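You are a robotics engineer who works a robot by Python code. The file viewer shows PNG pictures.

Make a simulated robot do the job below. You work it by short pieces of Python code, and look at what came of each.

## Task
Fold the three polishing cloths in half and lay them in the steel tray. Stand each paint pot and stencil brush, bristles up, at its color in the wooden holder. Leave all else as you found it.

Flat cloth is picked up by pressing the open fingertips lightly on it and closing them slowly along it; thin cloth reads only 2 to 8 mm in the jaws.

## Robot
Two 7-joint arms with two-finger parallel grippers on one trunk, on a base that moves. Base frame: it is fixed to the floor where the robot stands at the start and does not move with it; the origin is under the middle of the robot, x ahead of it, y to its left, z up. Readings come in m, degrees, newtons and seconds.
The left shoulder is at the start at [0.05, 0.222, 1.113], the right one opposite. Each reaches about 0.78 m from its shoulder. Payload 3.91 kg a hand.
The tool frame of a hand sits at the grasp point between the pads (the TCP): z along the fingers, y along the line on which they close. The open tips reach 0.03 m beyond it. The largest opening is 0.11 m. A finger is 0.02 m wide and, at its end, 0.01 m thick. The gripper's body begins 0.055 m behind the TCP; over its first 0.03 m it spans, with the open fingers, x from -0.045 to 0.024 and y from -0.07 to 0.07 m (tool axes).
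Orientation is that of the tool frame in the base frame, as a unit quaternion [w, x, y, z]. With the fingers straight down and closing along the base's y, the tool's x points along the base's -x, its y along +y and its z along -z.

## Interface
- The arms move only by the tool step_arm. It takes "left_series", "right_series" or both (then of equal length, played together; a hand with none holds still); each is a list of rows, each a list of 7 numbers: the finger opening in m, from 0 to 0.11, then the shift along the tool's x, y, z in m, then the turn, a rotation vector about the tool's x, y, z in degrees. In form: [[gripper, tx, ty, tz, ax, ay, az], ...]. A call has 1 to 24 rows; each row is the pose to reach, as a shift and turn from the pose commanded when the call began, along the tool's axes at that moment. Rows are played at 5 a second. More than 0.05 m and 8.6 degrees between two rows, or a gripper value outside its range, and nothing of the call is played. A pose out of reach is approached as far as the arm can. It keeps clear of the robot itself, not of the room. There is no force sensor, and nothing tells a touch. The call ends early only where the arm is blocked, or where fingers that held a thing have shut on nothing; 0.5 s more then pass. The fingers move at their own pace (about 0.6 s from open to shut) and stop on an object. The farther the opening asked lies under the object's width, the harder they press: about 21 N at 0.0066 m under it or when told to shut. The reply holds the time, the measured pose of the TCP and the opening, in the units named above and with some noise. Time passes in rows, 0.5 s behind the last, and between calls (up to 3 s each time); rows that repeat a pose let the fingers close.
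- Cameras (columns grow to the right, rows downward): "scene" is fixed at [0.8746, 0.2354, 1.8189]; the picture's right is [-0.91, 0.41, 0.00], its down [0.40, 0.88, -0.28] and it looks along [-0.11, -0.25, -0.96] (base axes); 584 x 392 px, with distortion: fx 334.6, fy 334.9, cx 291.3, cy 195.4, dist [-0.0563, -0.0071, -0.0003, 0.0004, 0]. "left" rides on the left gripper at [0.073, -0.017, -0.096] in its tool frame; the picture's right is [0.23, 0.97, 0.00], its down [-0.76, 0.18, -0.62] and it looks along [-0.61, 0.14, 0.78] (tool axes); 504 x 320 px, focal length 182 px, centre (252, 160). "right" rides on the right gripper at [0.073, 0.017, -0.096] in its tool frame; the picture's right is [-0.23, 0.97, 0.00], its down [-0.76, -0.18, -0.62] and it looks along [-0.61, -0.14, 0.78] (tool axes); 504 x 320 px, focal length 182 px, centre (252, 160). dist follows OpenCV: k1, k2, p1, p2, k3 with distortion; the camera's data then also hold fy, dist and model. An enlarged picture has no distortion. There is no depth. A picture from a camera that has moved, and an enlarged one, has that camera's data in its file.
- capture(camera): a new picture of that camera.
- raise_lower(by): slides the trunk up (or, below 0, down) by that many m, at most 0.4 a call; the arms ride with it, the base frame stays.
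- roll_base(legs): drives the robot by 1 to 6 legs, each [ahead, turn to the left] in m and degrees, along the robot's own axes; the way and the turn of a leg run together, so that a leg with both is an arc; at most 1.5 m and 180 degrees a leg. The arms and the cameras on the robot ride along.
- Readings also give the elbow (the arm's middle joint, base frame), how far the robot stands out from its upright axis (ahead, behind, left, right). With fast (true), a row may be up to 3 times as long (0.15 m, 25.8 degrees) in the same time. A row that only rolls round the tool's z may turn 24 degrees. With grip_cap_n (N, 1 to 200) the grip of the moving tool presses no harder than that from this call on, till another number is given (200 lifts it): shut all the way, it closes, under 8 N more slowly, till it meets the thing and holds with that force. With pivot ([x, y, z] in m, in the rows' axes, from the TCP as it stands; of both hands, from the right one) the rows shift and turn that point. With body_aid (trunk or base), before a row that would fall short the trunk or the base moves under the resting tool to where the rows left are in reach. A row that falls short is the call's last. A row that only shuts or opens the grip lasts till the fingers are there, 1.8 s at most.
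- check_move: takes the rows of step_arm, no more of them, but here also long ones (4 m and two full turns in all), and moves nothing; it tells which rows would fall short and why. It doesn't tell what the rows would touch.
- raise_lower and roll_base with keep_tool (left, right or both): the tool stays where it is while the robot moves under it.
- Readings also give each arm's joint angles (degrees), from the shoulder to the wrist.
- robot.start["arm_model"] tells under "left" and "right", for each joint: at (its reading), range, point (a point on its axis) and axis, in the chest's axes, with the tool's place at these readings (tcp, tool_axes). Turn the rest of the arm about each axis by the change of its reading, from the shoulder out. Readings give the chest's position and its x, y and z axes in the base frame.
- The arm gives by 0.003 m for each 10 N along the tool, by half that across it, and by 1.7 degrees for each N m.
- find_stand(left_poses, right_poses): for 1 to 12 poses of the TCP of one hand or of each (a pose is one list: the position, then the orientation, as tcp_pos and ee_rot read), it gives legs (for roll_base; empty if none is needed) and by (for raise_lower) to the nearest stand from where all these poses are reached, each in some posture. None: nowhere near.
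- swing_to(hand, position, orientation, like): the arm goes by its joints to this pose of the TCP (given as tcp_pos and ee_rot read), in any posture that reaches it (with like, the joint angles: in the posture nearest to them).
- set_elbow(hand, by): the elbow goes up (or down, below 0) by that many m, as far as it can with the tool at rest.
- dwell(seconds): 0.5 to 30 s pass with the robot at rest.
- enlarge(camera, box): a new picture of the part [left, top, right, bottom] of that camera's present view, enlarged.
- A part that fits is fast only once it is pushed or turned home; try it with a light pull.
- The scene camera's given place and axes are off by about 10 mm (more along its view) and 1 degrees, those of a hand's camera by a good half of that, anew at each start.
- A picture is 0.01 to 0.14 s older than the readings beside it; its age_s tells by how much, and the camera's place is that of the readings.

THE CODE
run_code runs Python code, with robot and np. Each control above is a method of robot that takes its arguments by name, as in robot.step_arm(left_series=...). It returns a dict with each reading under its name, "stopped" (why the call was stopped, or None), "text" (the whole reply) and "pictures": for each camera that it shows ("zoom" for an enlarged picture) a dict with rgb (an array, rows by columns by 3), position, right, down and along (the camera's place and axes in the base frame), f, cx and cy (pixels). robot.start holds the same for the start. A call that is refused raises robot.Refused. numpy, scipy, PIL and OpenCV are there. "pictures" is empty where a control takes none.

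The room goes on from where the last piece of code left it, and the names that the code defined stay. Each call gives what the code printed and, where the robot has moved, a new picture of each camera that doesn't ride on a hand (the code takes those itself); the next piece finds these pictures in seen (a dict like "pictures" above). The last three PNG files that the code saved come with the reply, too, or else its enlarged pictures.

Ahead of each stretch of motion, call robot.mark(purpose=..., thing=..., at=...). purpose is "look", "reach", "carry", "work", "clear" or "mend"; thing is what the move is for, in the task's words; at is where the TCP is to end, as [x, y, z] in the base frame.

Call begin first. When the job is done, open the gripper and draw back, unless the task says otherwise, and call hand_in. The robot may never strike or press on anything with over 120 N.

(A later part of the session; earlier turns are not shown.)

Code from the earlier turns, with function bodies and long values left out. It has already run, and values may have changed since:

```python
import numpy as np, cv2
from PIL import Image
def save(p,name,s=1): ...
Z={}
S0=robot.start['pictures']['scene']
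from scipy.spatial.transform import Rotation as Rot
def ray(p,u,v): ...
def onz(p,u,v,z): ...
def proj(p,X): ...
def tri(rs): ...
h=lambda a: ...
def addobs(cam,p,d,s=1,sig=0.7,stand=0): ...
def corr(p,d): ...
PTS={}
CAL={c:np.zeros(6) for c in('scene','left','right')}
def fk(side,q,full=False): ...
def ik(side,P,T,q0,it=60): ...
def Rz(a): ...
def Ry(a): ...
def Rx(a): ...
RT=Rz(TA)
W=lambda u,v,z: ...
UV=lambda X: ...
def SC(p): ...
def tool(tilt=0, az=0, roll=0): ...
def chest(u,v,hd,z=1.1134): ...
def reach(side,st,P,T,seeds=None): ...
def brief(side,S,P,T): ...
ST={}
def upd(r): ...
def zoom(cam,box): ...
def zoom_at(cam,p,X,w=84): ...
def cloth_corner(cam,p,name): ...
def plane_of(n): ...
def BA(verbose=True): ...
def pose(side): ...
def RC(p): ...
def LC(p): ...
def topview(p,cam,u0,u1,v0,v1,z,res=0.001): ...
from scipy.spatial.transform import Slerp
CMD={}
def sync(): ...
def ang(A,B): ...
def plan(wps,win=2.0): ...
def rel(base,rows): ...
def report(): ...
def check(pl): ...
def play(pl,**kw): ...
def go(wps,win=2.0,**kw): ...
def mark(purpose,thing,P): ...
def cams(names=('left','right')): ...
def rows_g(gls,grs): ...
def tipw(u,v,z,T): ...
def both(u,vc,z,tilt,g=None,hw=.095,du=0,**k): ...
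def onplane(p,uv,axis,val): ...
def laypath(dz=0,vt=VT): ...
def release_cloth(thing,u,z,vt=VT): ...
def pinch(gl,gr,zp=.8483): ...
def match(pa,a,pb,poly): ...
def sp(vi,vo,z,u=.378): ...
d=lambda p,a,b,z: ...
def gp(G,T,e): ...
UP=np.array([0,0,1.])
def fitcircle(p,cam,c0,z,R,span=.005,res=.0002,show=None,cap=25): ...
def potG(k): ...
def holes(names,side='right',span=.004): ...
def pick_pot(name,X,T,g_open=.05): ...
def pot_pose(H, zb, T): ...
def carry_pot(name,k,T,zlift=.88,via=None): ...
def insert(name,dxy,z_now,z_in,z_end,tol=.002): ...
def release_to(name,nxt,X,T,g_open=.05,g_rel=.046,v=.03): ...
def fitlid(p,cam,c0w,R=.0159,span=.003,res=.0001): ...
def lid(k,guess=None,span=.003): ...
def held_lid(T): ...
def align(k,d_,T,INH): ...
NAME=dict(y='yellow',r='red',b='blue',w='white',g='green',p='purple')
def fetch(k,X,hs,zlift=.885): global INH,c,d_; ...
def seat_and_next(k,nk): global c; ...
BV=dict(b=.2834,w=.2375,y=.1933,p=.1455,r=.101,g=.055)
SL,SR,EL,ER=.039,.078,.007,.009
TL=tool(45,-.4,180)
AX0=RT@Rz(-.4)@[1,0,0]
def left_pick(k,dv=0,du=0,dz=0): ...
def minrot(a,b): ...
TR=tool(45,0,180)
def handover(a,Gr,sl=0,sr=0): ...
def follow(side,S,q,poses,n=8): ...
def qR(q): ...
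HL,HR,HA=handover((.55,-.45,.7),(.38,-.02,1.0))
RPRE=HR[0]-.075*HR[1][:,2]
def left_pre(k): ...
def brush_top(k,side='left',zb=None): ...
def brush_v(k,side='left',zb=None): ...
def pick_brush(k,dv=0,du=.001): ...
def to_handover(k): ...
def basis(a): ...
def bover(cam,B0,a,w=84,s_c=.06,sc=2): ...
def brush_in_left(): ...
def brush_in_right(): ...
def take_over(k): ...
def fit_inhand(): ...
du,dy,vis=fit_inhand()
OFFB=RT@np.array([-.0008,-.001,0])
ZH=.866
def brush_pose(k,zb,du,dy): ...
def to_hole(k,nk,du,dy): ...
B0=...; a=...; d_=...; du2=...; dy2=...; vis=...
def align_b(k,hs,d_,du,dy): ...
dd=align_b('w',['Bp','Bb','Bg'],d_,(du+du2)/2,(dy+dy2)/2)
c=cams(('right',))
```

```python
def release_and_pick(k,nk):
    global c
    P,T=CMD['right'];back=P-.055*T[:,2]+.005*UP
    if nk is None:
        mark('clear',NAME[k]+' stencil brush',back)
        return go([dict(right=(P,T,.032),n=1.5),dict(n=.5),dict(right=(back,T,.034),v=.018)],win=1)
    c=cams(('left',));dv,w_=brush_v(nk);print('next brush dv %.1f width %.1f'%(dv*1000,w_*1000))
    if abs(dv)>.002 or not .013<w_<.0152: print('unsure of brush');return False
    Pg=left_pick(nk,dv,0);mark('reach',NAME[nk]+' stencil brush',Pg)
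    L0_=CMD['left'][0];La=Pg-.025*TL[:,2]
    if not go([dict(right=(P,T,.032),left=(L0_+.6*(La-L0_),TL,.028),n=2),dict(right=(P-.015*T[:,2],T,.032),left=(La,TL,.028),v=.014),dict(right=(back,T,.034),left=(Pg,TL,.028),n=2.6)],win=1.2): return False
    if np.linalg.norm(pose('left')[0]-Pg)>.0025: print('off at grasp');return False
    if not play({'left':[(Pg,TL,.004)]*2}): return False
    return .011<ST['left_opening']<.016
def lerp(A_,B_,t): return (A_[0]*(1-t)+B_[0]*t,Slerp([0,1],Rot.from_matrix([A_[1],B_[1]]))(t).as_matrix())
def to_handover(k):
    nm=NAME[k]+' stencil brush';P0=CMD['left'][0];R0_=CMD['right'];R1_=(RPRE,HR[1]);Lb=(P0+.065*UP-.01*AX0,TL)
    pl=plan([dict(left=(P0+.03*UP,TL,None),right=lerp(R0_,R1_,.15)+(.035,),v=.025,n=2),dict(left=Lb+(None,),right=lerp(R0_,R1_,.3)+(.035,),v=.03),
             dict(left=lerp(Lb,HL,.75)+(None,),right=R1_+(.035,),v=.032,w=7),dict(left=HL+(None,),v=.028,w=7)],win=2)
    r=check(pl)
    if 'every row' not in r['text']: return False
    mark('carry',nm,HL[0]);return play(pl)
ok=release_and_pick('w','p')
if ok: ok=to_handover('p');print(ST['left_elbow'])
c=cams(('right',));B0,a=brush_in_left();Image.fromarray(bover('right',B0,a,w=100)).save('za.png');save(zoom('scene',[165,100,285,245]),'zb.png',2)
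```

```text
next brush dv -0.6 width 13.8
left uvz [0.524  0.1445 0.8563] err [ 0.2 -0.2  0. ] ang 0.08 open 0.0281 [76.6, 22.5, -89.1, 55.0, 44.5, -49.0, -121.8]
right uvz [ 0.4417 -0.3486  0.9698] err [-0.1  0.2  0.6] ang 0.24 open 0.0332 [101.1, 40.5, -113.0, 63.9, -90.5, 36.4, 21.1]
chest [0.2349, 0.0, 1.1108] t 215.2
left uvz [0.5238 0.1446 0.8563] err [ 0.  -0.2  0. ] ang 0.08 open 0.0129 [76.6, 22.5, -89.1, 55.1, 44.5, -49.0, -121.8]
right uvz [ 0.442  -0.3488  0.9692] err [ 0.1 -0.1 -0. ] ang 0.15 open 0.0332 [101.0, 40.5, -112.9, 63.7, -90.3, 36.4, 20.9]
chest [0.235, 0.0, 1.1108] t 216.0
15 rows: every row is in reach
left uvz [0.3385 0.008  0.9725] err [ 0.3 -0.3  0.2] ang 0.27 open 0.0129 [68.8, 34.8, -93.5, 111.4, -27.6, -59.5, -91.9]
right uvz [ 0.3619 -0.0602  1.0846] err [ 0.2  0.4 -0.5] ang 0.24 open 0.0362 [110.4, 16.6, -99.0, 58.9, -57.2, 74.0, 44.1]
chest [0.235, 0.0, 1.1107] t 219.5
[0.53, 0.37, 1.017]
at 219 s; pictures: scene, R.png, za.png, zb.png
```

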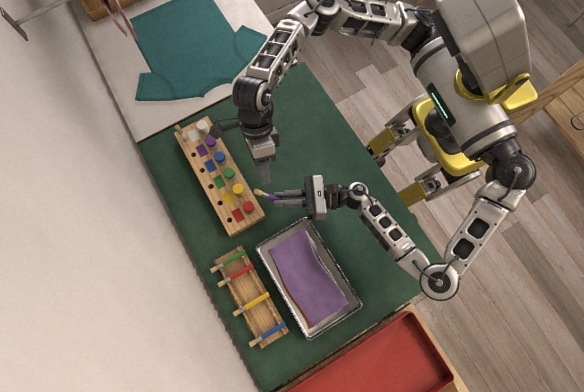

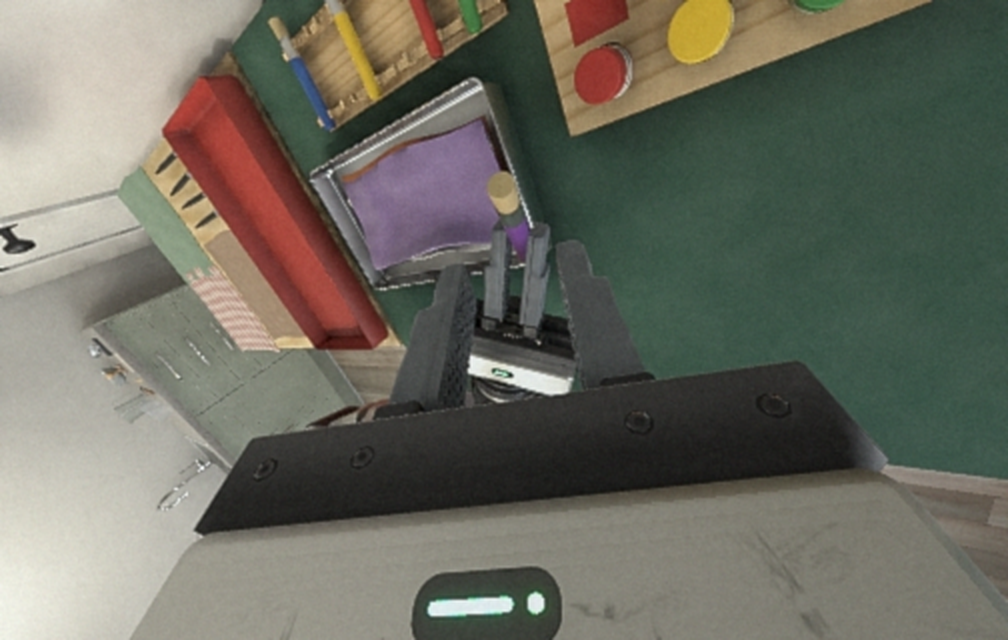

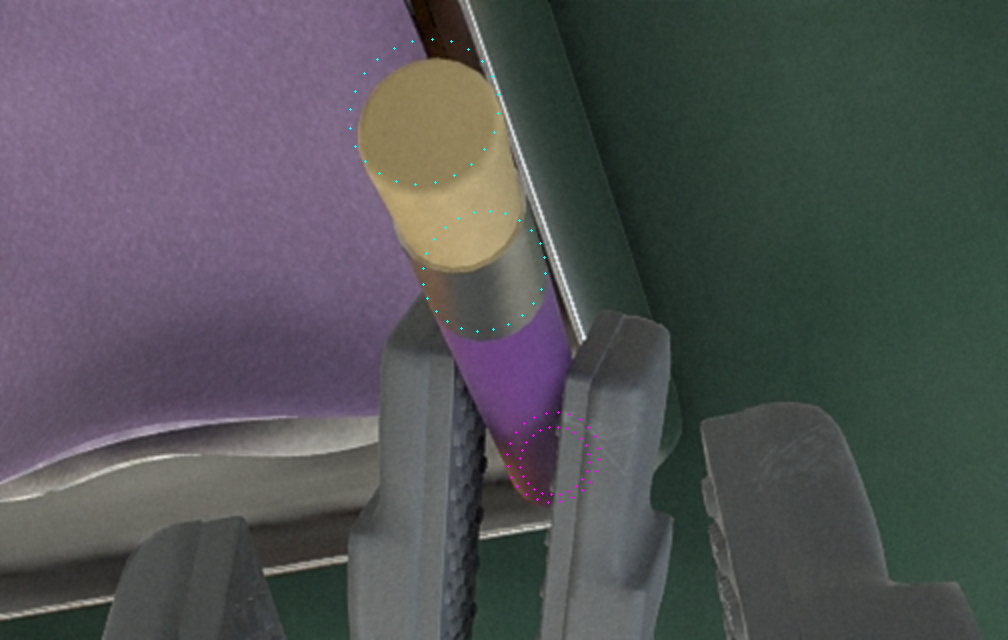

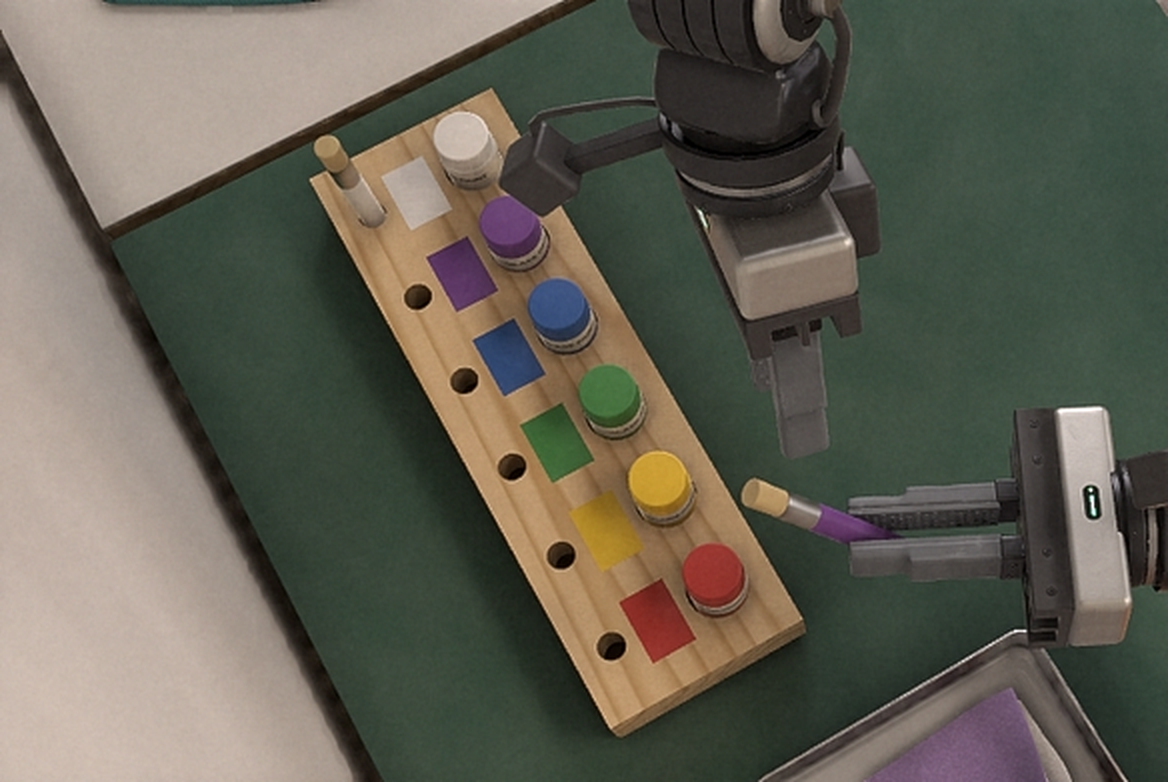

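```python
def hand_and_carry(k,nk,hs):
    global c,dd
    if not take_over(k): return False
    c=cams(('right',));du,dy,v0=fit_inhand()
    if not -.0035<du<.001: Image.fromarray(v0).save('t.png');print('in-hand fit odd');return False
    if not to_hole(k,nk,du,dy): return False
    c=cams(('right',));d_,tl=holes(hs);du2,dy2,vis=fit_inhand()
    Image.fromarray(np.hstack(tl+[v0,vis])).save('t.png')
    dd=align_b(k,hs,d_,(du+du2)/2,(dy+dy2)/2)
    B0,a=brush_in_right();Image.fromarray(bover('scene',B0+du*RT[:,0]+dy*TR[:,1],a,s_c=.02)).save('zb.png')
    return True
ok=hand_and_carry('p','b',['Bg','By'])
```

```text
left uvz [0.3383 0.0078 0.9726] err [ 0.1 -0.5  0.3] ang 0.32 open 0.0129 [68.8, 34.7, -93.5, 111.5, -27.4, -59.6, -92.0]
right uvz [ 0.3761 -0.0288  1.018 ] err [ 0.1  0.  -0.6] ang 0.24 open 0.0302 [103.8, 12.0, -100.9, 57.2, -60.2, 67.0, 44.5]
chest [0.235, 0.0, 1.1107] t 221.2
left uvz [0.3381 0.0077 0.9724] err [-0.  -0.6  0.1] ang 0.29 open 0.0129 [68.8, 34.7, -93.5, 111.4, -27.4, -59.5, -92.0]
right uvz [ 0.3761 -0.0286  1.0182] err [ 0.1  0.2 -0.4] ang 0.24 open 0.013 [103.8, 12.0, -100.8, 57.2, -60.1, 67.0, 44.5]
chest [0.235, 0.0, 1.1107] t 222.0
left uvz [0.294  0.0319 0.9715] err [ 0.1  0.3 -0.2] ang 0.29 open 0.0281 [66.2, 40.4, -94.6, 122.4, -30.1, -64.9, -93.7]
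right uvz [ 0.3761 -0.0288  1.018 ] err [ 0.1  0.  -0.6] ang 0.24 open 0.013 [103.8, 12.0, -100.9, 57.2, -60.2, 67.0, 44.5]
chest [0.2349, 0.0001, 1.1107] t 223.8
in hand du -1.0 dy 0.4 score 6.14
17 rows: every row is in reach
left uvz [0.4962 0.2834 0.9196] err [ 0.2 -0.1  0.1] ang 0.26 open 0.0281 [86.1, 47.7, -94.8, 75.2, 56.3, -47.8, -129.8]
right uvz [ 0.4806 -0.2892  0.959 ] err [ 0.3 -0.1  0.2] ang 0.16 open 0.013 [98.5, 28.0, -113.9, 53.4, -88.8, 36.1, 24.1]
chest [0.235, 0.0, 1.1111] t 227.7
Bg [-0.9 -1. ] 0.0081 0.74
By [-0.9 -1.3] 0.0081 0.75
in hand du -3.6 dy 0.8 score 5.77
hole offset [-0.9 -0.4] correction [1.1 0.8]
at 228 s; pictures: scene, R.png, t.png, zb.png
```

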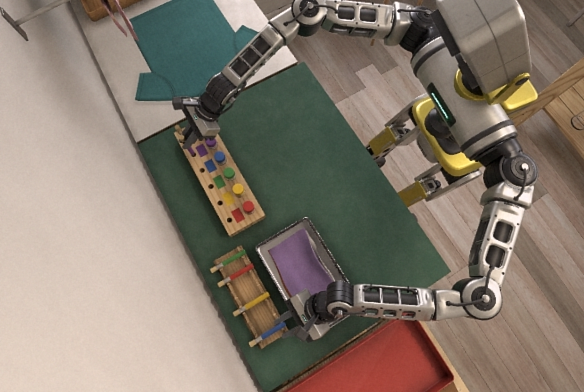

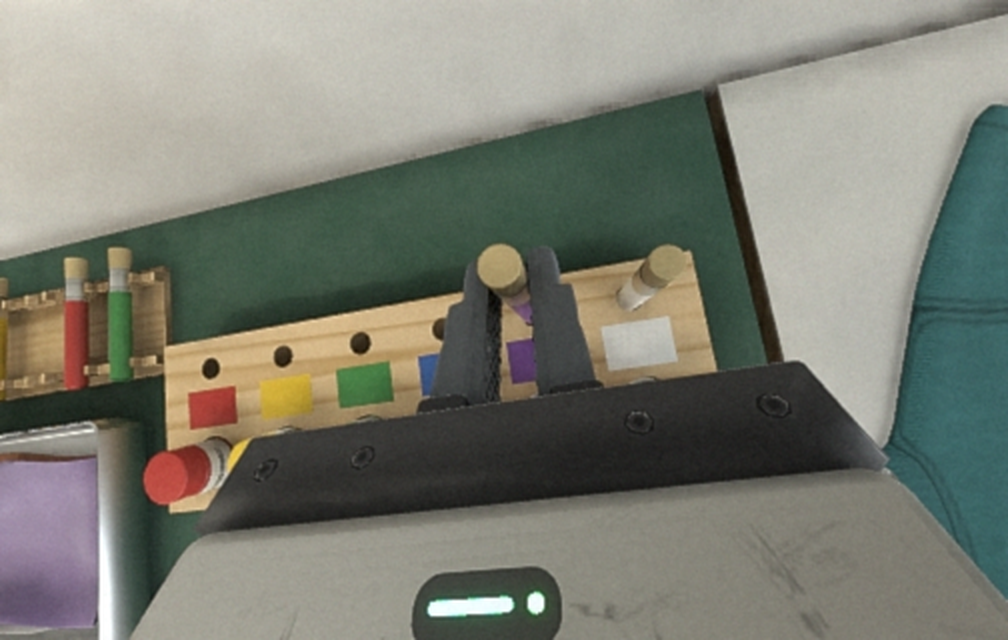

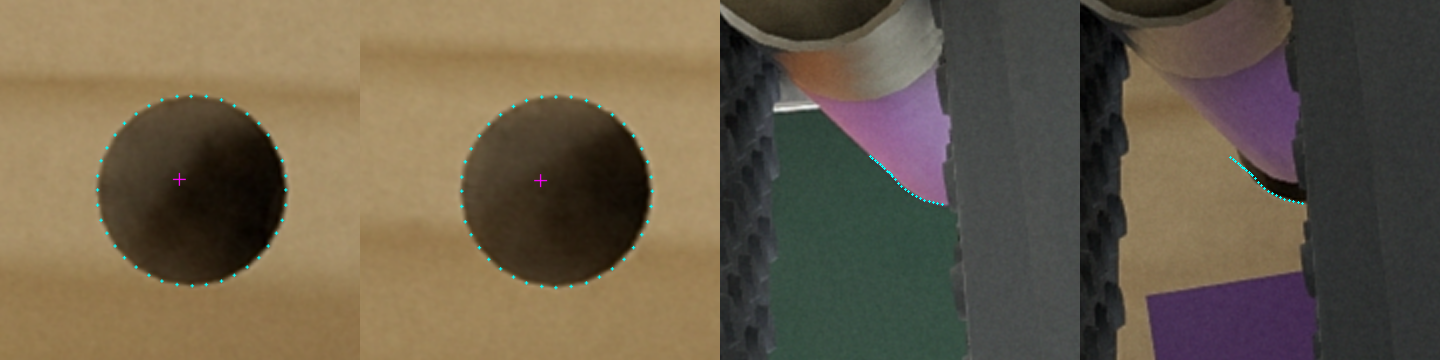

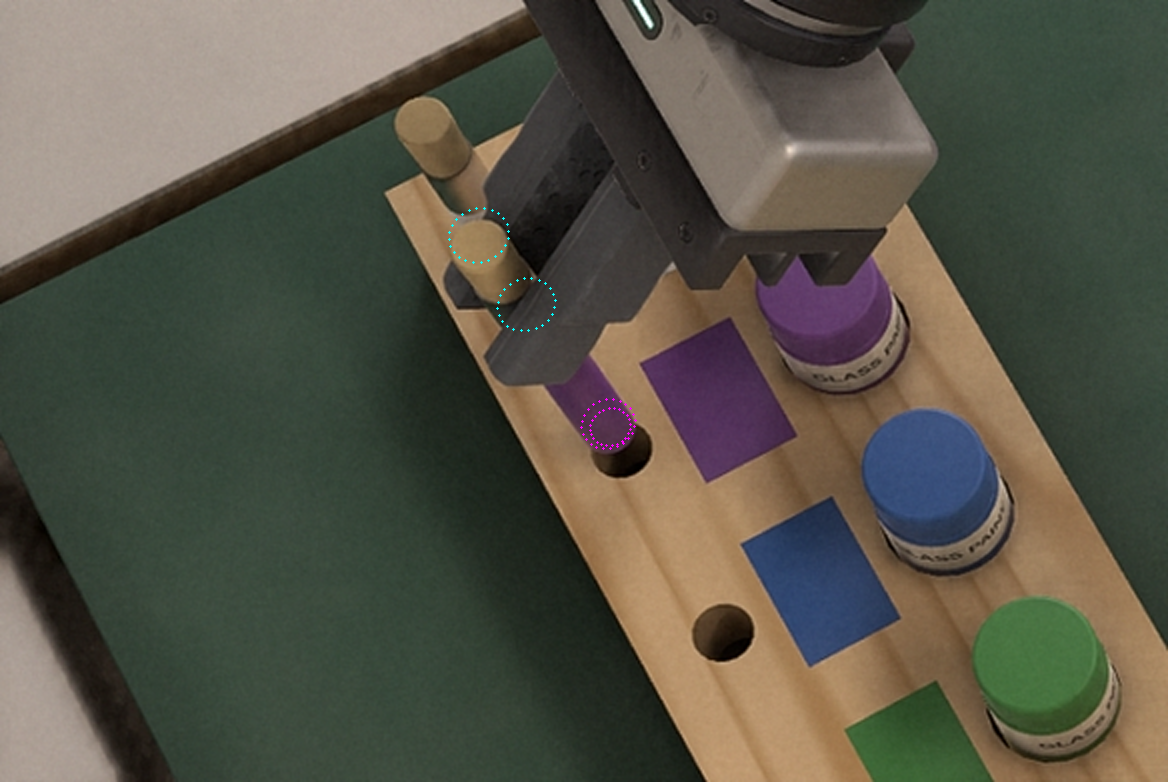

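```python
def hand_and_carry(k,nk,hs):
    global c,dd
    if not take_over(k): return False
    c=cams(('right',));du,dy,v0=fit_inhand()
    if not -.003<du<.001: Image.fromarray(v0).save('t.png');print('in-hand fit odd');return False
    if not to_hole(k,nk,du,dy): return False
    c=cams(('right',));d_,tl=holes(hs);du2,dy2,vis=fit_inhand()
    Image.fromarray(np.hstack(tl+[v0,vis])).save('t.png')
    dd=align_b(k,hs,d_,du,dy)
    B0,a=brush_in_right();Image.fromarray(bover('scene',B0+du*RT[:,0]+dy*TR[:,1],a,s_c=.02)).save('zb.png')
    return True
def seat_brush(k,nk,dd):
    global c
    if np.abs(dd).max()>.003 or not insert(NAME[k]+' stencil brush',dd,ZH,.850,.832): return False
    if not release_and_pick(k,nk): return False
    if nk is None: return True
    if not to_handover(nk): return False
    c=cams(('right',));B0,a=brush_in_left();Image.fromarray(bover('right',B0,a,w=100)).save('za.png');save(zoom('scene',[165,100,285,245]),'zb.png',2)
    return True
dd=align_b('p',['Bg','By'],np.array([[-.0009,-.001,0],[-.0009,-.0013,0]]),-.001,.0003)
ok=seat_brush('p','b',dd)
```

```text
hole offset [-0.9 -0.4] correction [-0.2  0.5]
left uvz [0.4963 0.2834 0.92  ] err [ 0.3 -0.1  0.5] ang 0.21 open 0.0281 [86.1, 47.7, -94.7, 75.2, 56.3, -47.8, -129.8]
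right uvz [ 0.4799 -0.2891  0.9427] err [-0.2 -0.5 -0.1] ang 0.17 open 0.013 [97.0, 27.9, -114.4, 53.4, -90.0, 34.4, 25.2]
chest [0.235, 0.0, 1.1111] t 228.8
left uvz [0.4963 0.2835 0.9199] err [0.3 0.  0.4] ang 0.21 open 0.0281 [86.1, 47.7, -94.7, 75.2, 56.3, -47.8, -129.8]
right uvz [ 0.4806 -0.2888  0.925 ] err [ 0.5 -0.2  0.2] ang 0.16 open 0.013 [95.1, 27.4, -114.7, 52.5, -90.7, 32.6, 25.7]
chest [0.235, 0.0, 1.1111] t 229.9
next brush dv -0.8 width 14.0
left uvz [0.5242 0.2827 0.8561] err [-0.1  0.2 -0.2] ang 0.21 open 0.0281 [79.1, 39.8, -95.1, 60.1, 56.6, -38.6, -133.0]
right uvz [ 0.441  -0.289   0.9691] err [-0.2 -0.4  0.4] ang 0.15 open 0.0321 [104.4, 36.1, -117.5, 70.4, -98.3, 36.5, 37.0]
chest [0.2349, 0.0, 1.1111] t 231.9
left uvz [0.5241 0.2827 0.8561] err [-0.2  0.2 -0.2] ang 0.21 open 0.0129 [79.1, 39.9, -95.1, 60.2, 56.5, -38.7, -132.9]
right uvz [ 0.4411 -0.2888  0.9688] err [-0.1 -0.3  0.1] ang 0.10 open 0.0321 [104.3, 36.1, -117.5, 70.3, -98.2, 36.5, 36.9]
chest [0.235, 0.0, 1.1111] t 232.7
17 rows: every row is in reach
left uvz [0.3377 0.0076 0.9722] err [-0.4 -0.6 -0.1] ang 0.32 open 0.0129 [67.7, 34.8, -92.7, 111.3, -28.4, -59.0, -92.6]
right uvz [ 0.3618 -0.0604  1.0846] err [ 0.1  0.2 -0.5] ang 0.19 open 0.0351 [110.3, 16.8, -99.0, 59.2, -57.4, 73.7, 44.1]
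chest [0.2349, 0.0, 1.1119] t 236.5
at 237 s; pictures: scene, R.png, za.png, zb.png
```

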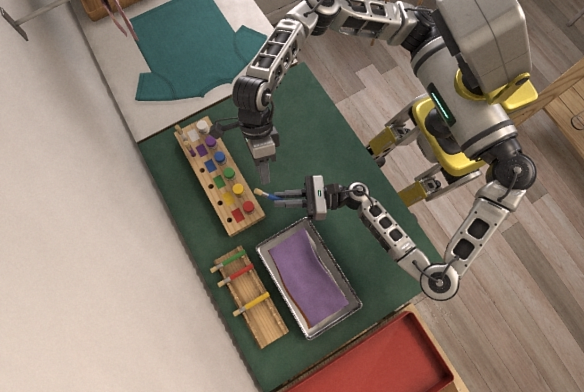

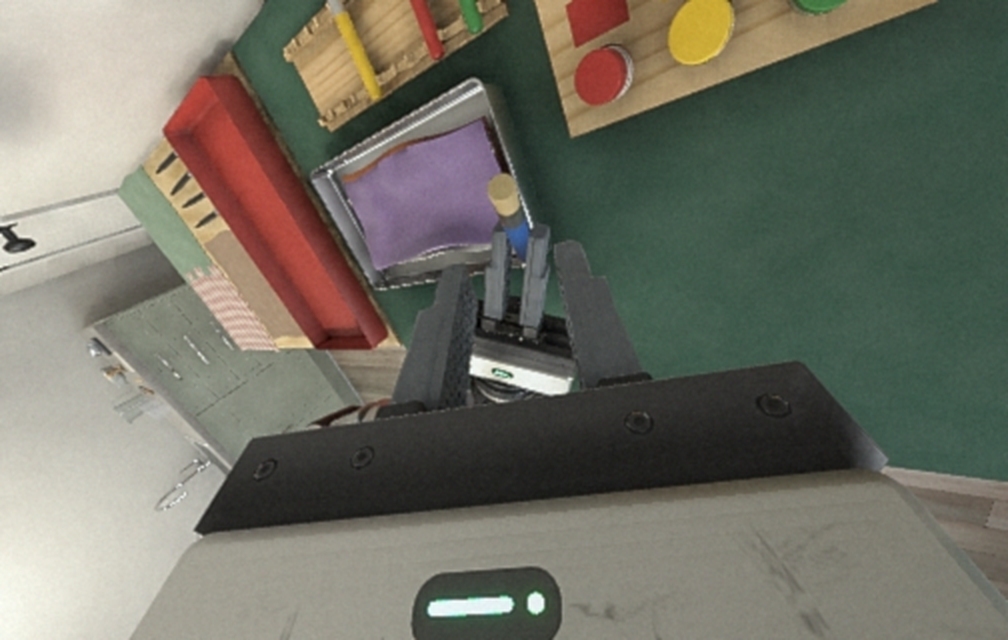

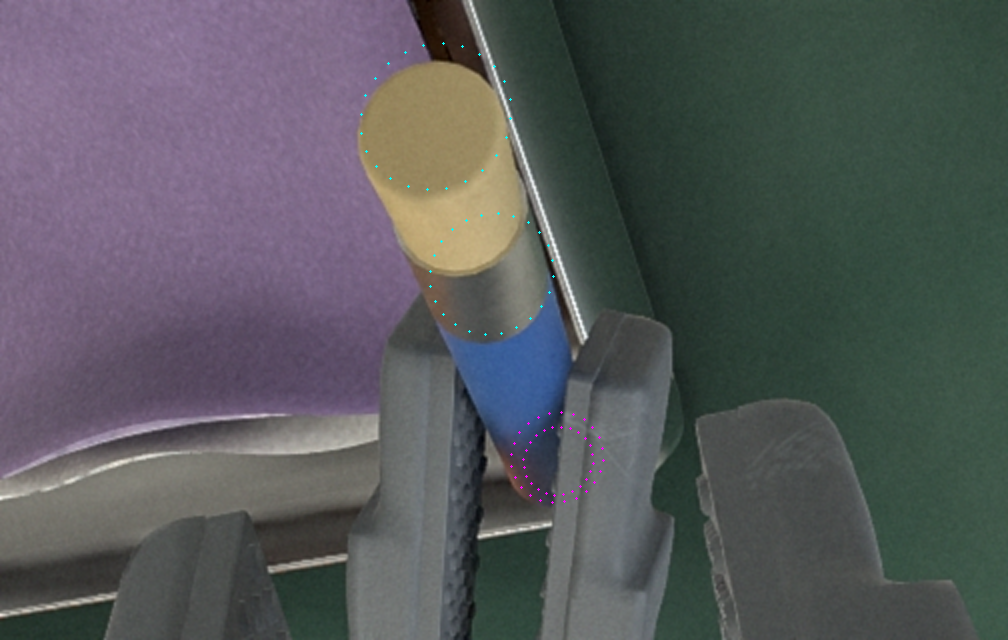

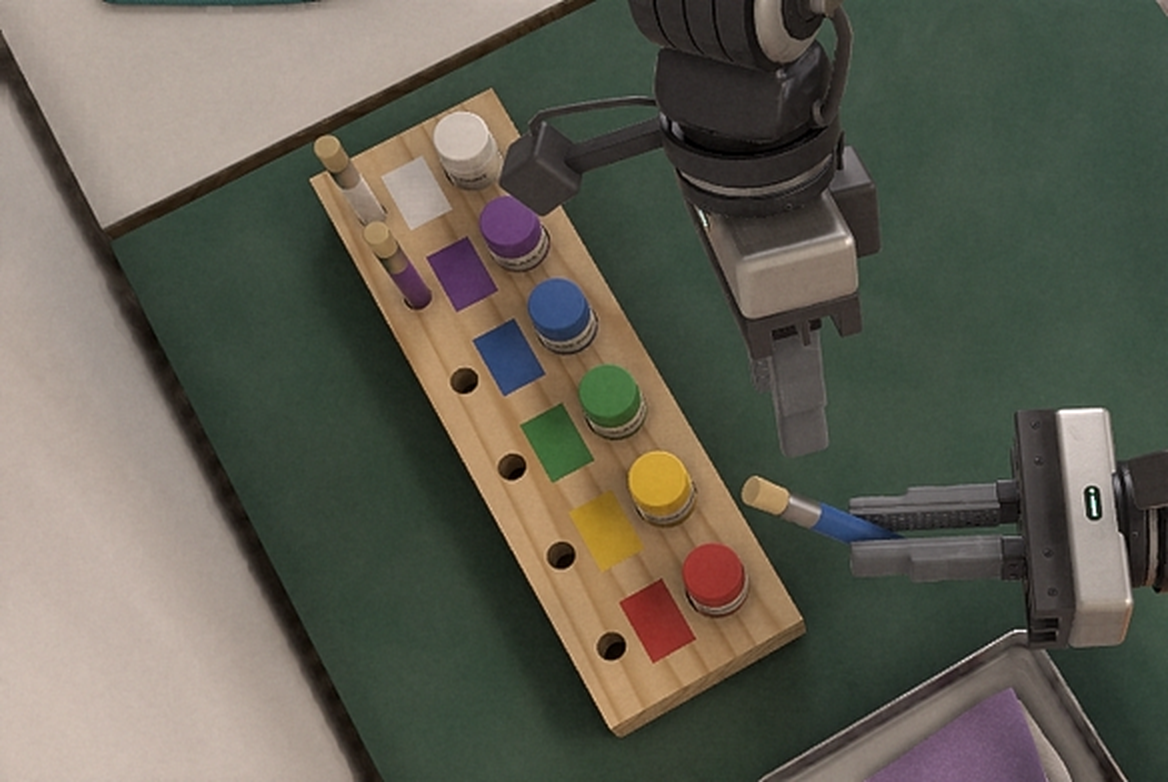

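```python
ok=hand_and_carry('b','g',['By','Br'])
```

```text
left uvz [0.3381 0.0079 0.9722] err [-0.1 -0.4 -0.1] ang 0.20 open 0.0129 [67.7, 34.8, -92.7, 111.3, -28.3, -59.0, -92.6]
right uvz [ 0.3764 -0.0282  1.0179] err [ 0.4  0.7 -0.7] ang 0.08 open 0.0291 [103.6, 12.0, -100.8, 57.2, -60.3, 66.8, 44.3]
chest [0.235, 0.0, 1.1118] t 238.3
left uvz [0.338  0.0075 0.9722] err [-0.1 -0.8 -0.1] ang 0.20 open 0.0129 [67.8, 34.8, -92.7, 111.2, -28.3, -58.9, -92.6]
right uvz [ 0.376  -0.0289  1.0179] err [-0.  -0.1 -0.7] ang 0.14 open 0.0131 [103.6, 12.2, -100.8, 57.5, -60.3, 66.7, 44.3]
chest [0.235, 0.0, 1.1118] t 239.1
left uvz [0.2939 0.0314 0.9715] err [ 0.  -0.2 -0.2] ang 0.27 open 0.0281 [65.0, 40.5, -93.8, 122.1, -31.0, -64.1, -94.3]
right uvz [ 0.3762 -0.0287  1.0178] err [ 0.2  0.1 -0.8] ang 0.08 open 0.0132 [103.6, 12.1, -100.8, 57.3, -60.3, 66.8, 44.3]
chest [0.235, 0.0, 1.1118] t 241.0
in hand du -1.0 dy -0.1 score 5.92
15 rows: every row is in reach
left uvz [0.4951 0.0548 0.9192] err [ 0.3 -0.2 -0.3] ang 0.16 open 0.0281 [79.1, 14.3, -81.5, 59.9, 39.6, -64.2, -118.4]
right uvz [ 0.4808 -0.2299  0.9587] err [ 0.2 -0.6 -0.1] ang 0.23 open 0.0132 [101.0, 22.8, -118.3, 57.8, -95.0, 35.8, 38.3]
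chest [0.235, 0.0, 1.112] t 244.3
By [-0.7 -1.4] 0.0081 0.75
Br [-0.7 -1.9] 0.0081 0.66
in hand du -3.9 dy 0.2 score 6.07
hole offset [-0.7 -0.9] correction [-0.3  0.7]
at 244 s; pictures: scene, R.png, t.png, zb.png
```

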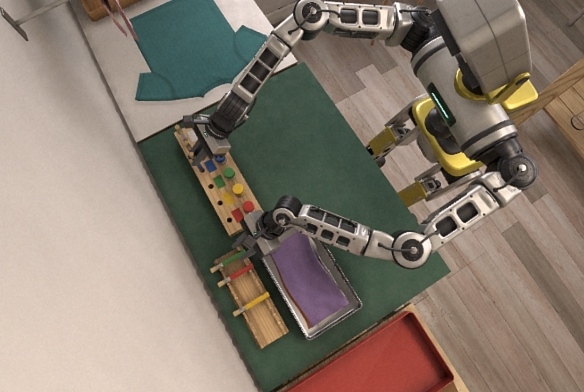

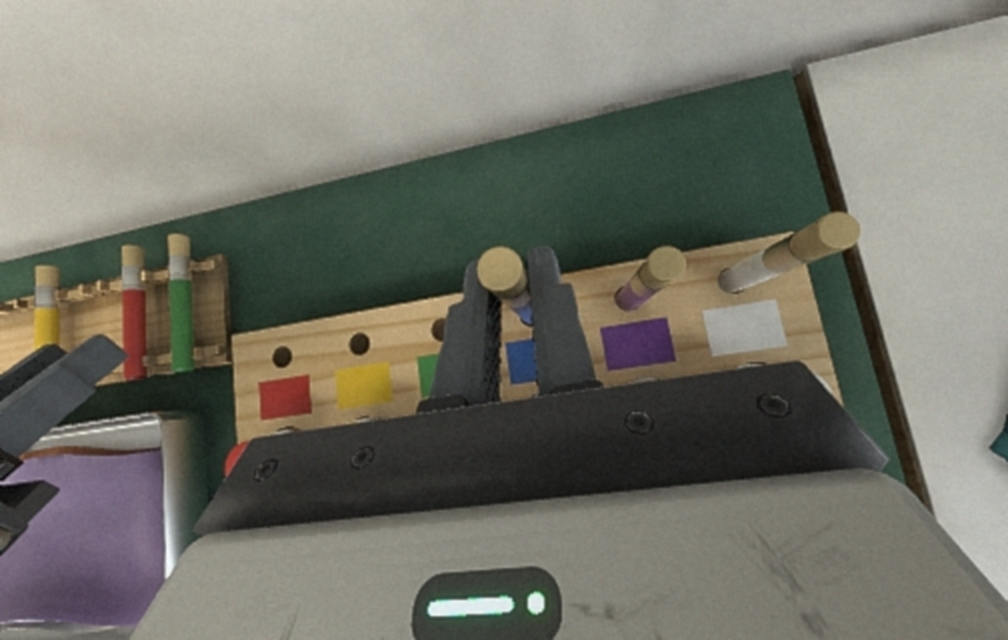

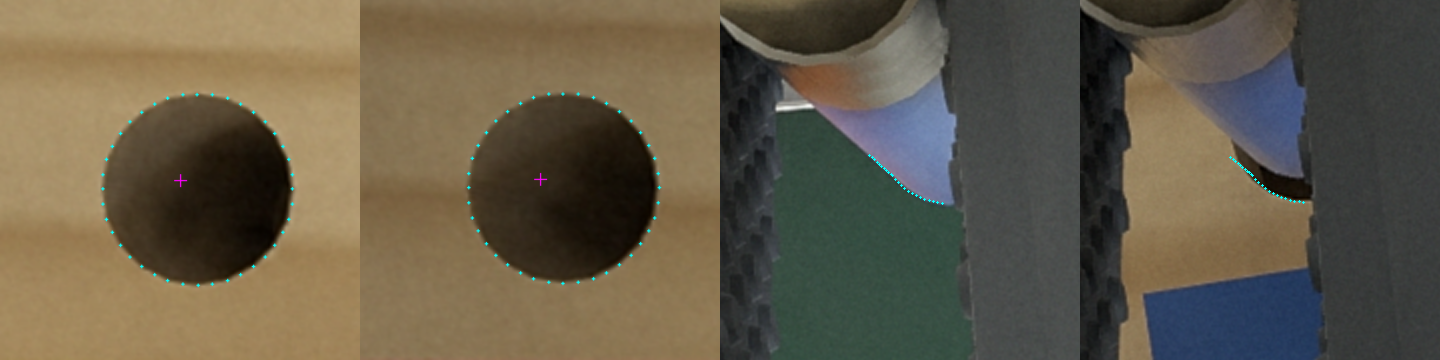

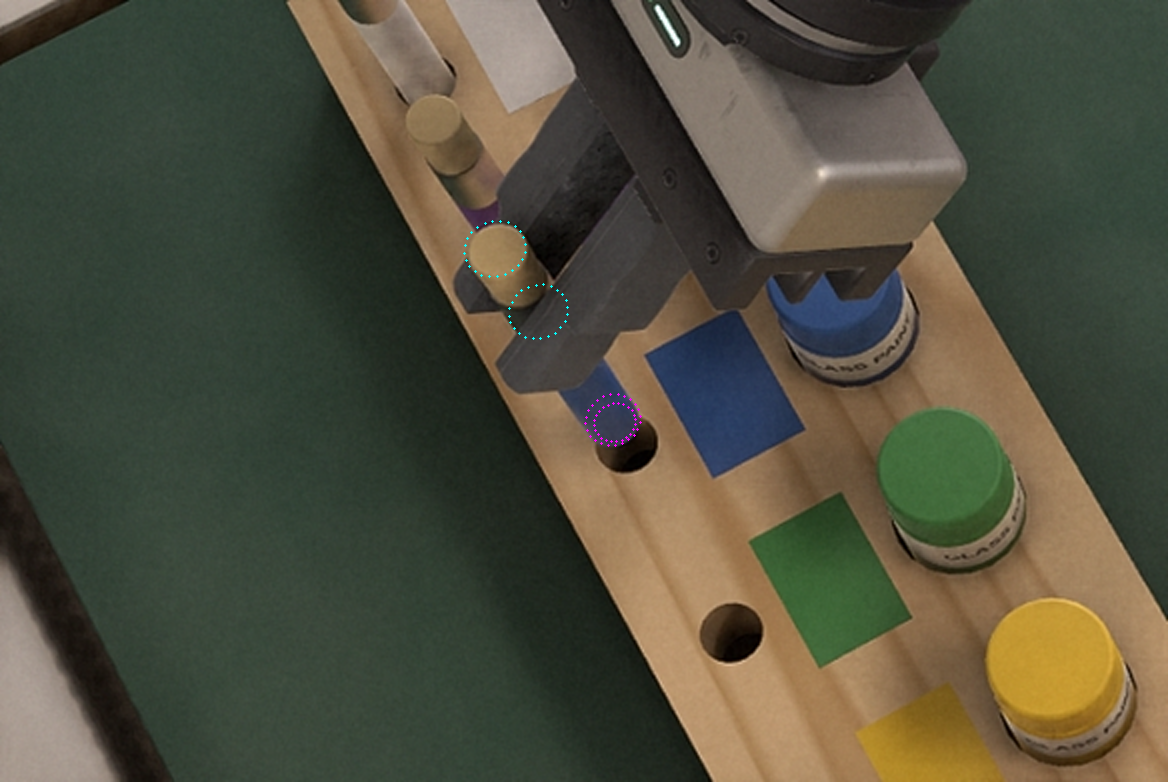

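```python
ok=seat_brush('b','g',dd)
```

```text
left uvz [0.4952 0.0553 0.9193] err [ 0.4  0.3 -0.2] ang 0.16 open 0.0281 [79.2, 14.3, -81.4, 60.0, 39.7, -64.3, -118.5]
right uvz [ 0.4807 -0.2291  0.9424] err [ 0.4 -0.4 -0.4] ang 0.14 open 0.0132 [100.4, 22.0, -120.9, 57.6, -94.8, 33.4, 39.8]
chest [0.235, 0.0001, 1.1109] t 245.4
left uvz [0.4951 0.0551 0.9195] err [ 0.4  0.1 -0. ] ang 0.16 open 0.0281 [79.2, 14.3, -81.4, 60.0, 39.7, -64.3, -118.5]
right uvz [ 0.4806 -0.2294  0.9249] err [ 0.3 -0.7  0.1] ang 0.14 open 0.0132 [98.6, 21.6, -121.4, 56.9, -96.3, 31.9, 41.1]
chest [0.235, 0.0, 1.111] t 246.5
next brush dv -2.6 width 13.7
unsure of brush
at 246 s; pictures: scene, L.png
```

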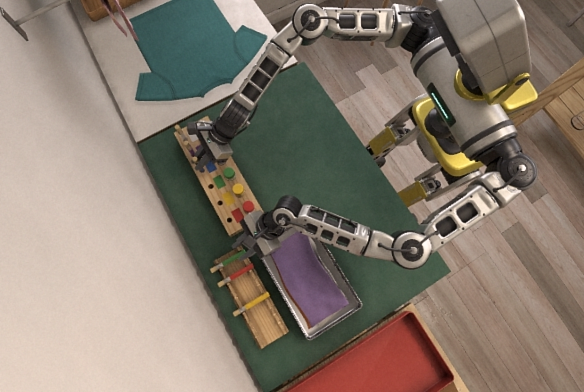

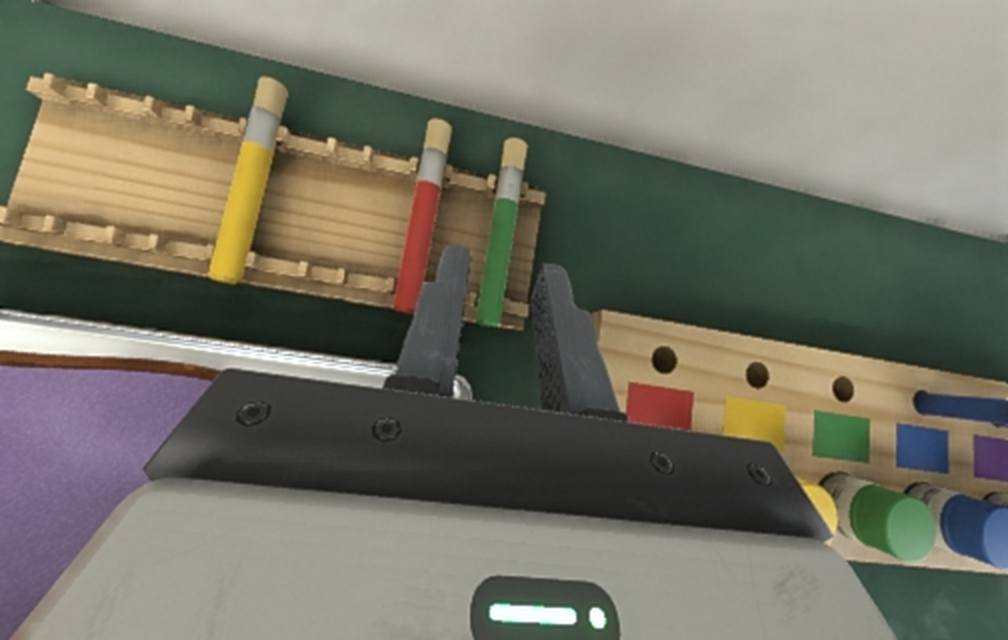

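```python
Image.fromarray(brush_top('g')).resize((720,810)).save('t.png')
zz=zoom('scene',[200,240,310,355])
im,us,vs=topview(Z['dc'],'scene',.485,.63,.02,.32,.8397,.00025);im2,_,_=topview(zz,'scene',.485,.63,.02,.32,.8397,.00025)
Image.fromarray(np.vstack([im,im2])).save('t2.png')
print([brush_v(k) for k in 'gry'])
```

```text
[(np.float64(-0.002617151313309758), np.float64(0.013700000000000392)), (np.float64(-0.002467151313309754), np.float64(0.014000000000000401)), (np.float64(-0.0026671513133071367), np.float64(0.016199999999998216))]
at 246 s; pictures: t.png, t2.png
```

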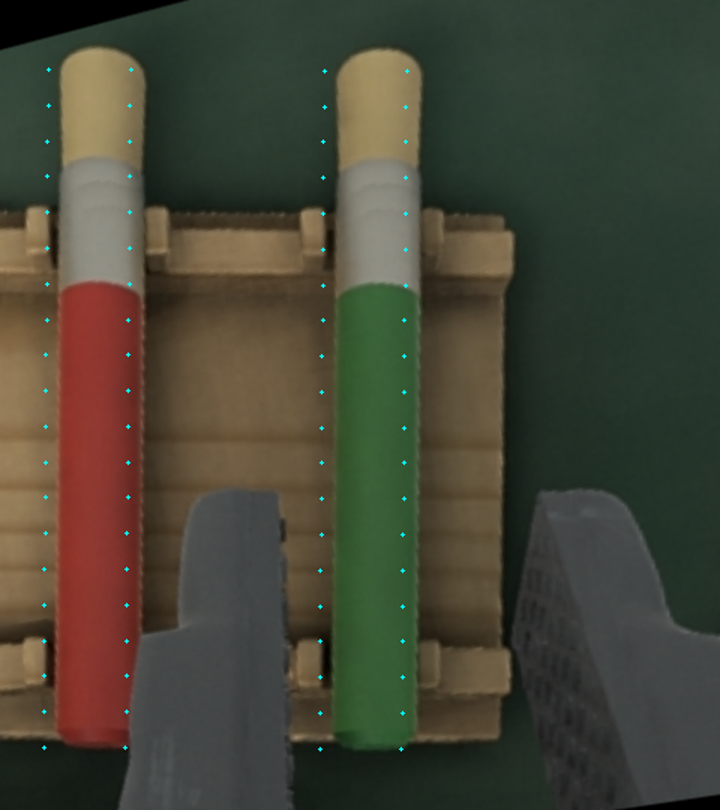

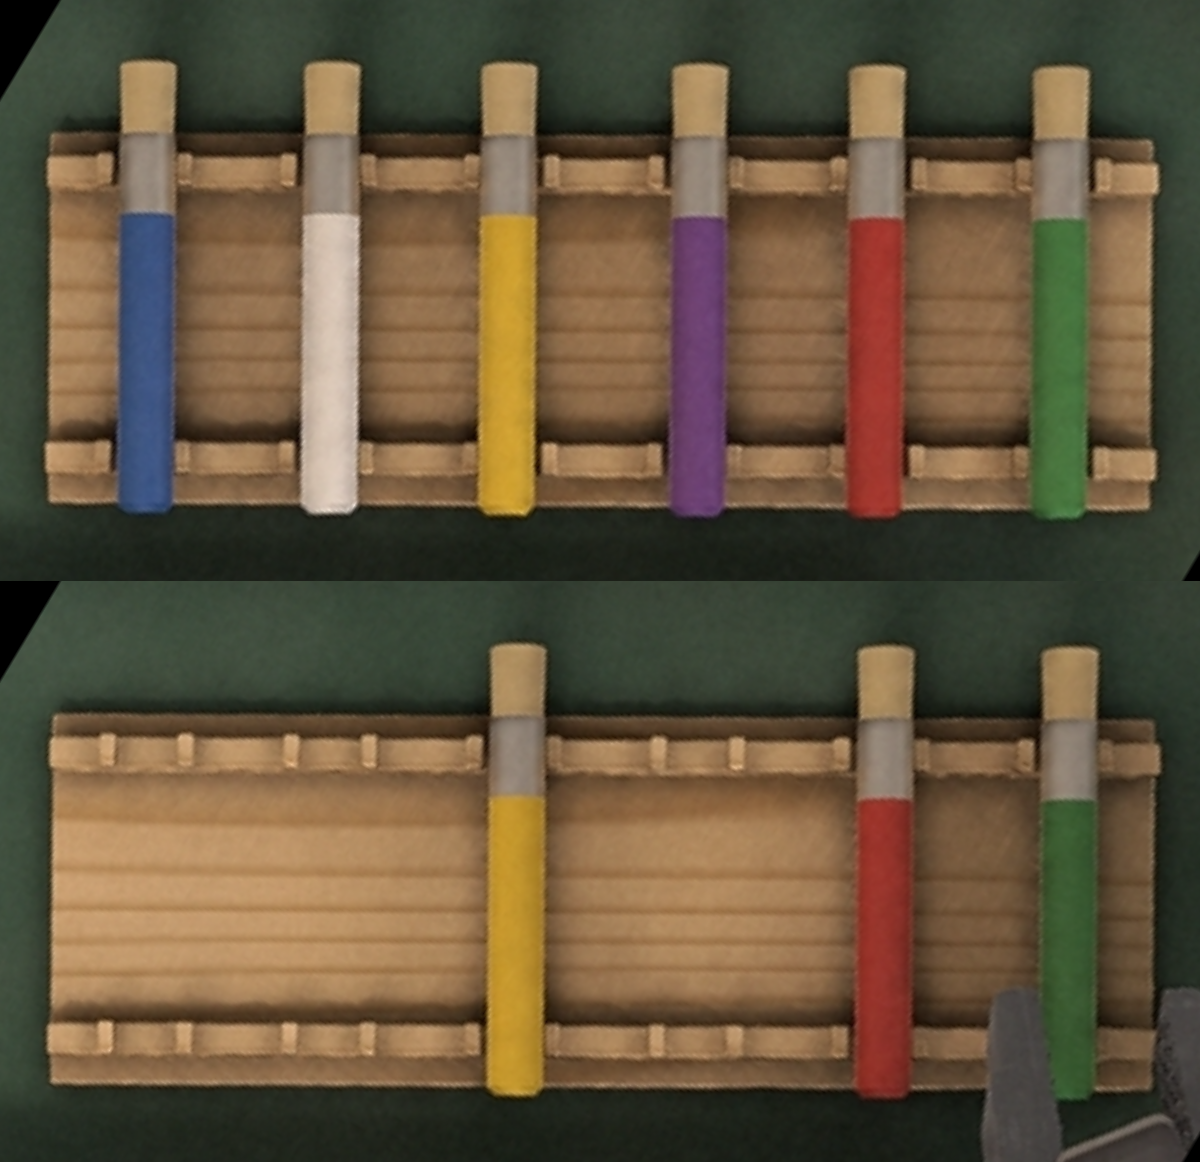

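```python
for k in 'gry': BV[k]-=.002
ok=release_and_pick('b','g')
if ok: ok=to_handover('g')
c=cams(('right',));B0,a=brush_in_left();Image.fromarray(bover('right',B0,a,w=100)).save('za.png');save(zoom('scene',[165,100,285,245]),'zb.png',2)
```

```text
next brush dv -0.6 width 13.7
left uvz [0.5234 0.0526 0.8561] err [ 0.4  0.3 -0.2] ang 0.16 open 0.0281 [74.6, 5.7, -82.1, 39.7, 38.8, -51.7, -123.2]
right uvz [ 0.4416 -0.229   0.9691] err [ 0.2 -0.3  0.4] ang 0.30 open 0.0347 [107.8, 29.1, -123.0, 73.8, -102.7, 36.3, 50.9]
chest [0.2349, 0.0, 1.111] t 248.4
left uvz [0.5233 0.0524 0.8562] err [ 0.3  0.1 -0.1] ang 0.15 open 0.0129 [74.6, 5.7, -82.1, 39.8, 38.8, -51.7, -123.2]
right uvz [ 0.4418 -0.2289  0.9687] err [ 0.3 -0.2 -0. ] ang 0.30 open 0.0347 [107.8, 29.1, -123.0, 73.7, -102.6, 36.3, 50.8]
chest [0.235, 0.0, 1.111] t 249.2
14 rows: every row is in reach
left uvz [0.3376 0.0082 0.9728] err [-0.5 -0.1  0.5] ang 0.26 open 0.0129 [67.0, 34.9, -91.8, 111.4, -28.2, -58.9, -93.0]
right uvz [ 0.3618 -0.0601  1.0849] err [ 0.1  0.5 -0.2] ang 0.24 open 0.0347 [111.3, 16.5, -101.1, 59.0, -55.2, 73.0, 43.5]
chest [0.2349, 0.0, 1.112] t 252.4
at 252 s; pictures: scene, R.png, za.png, zb.png
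```

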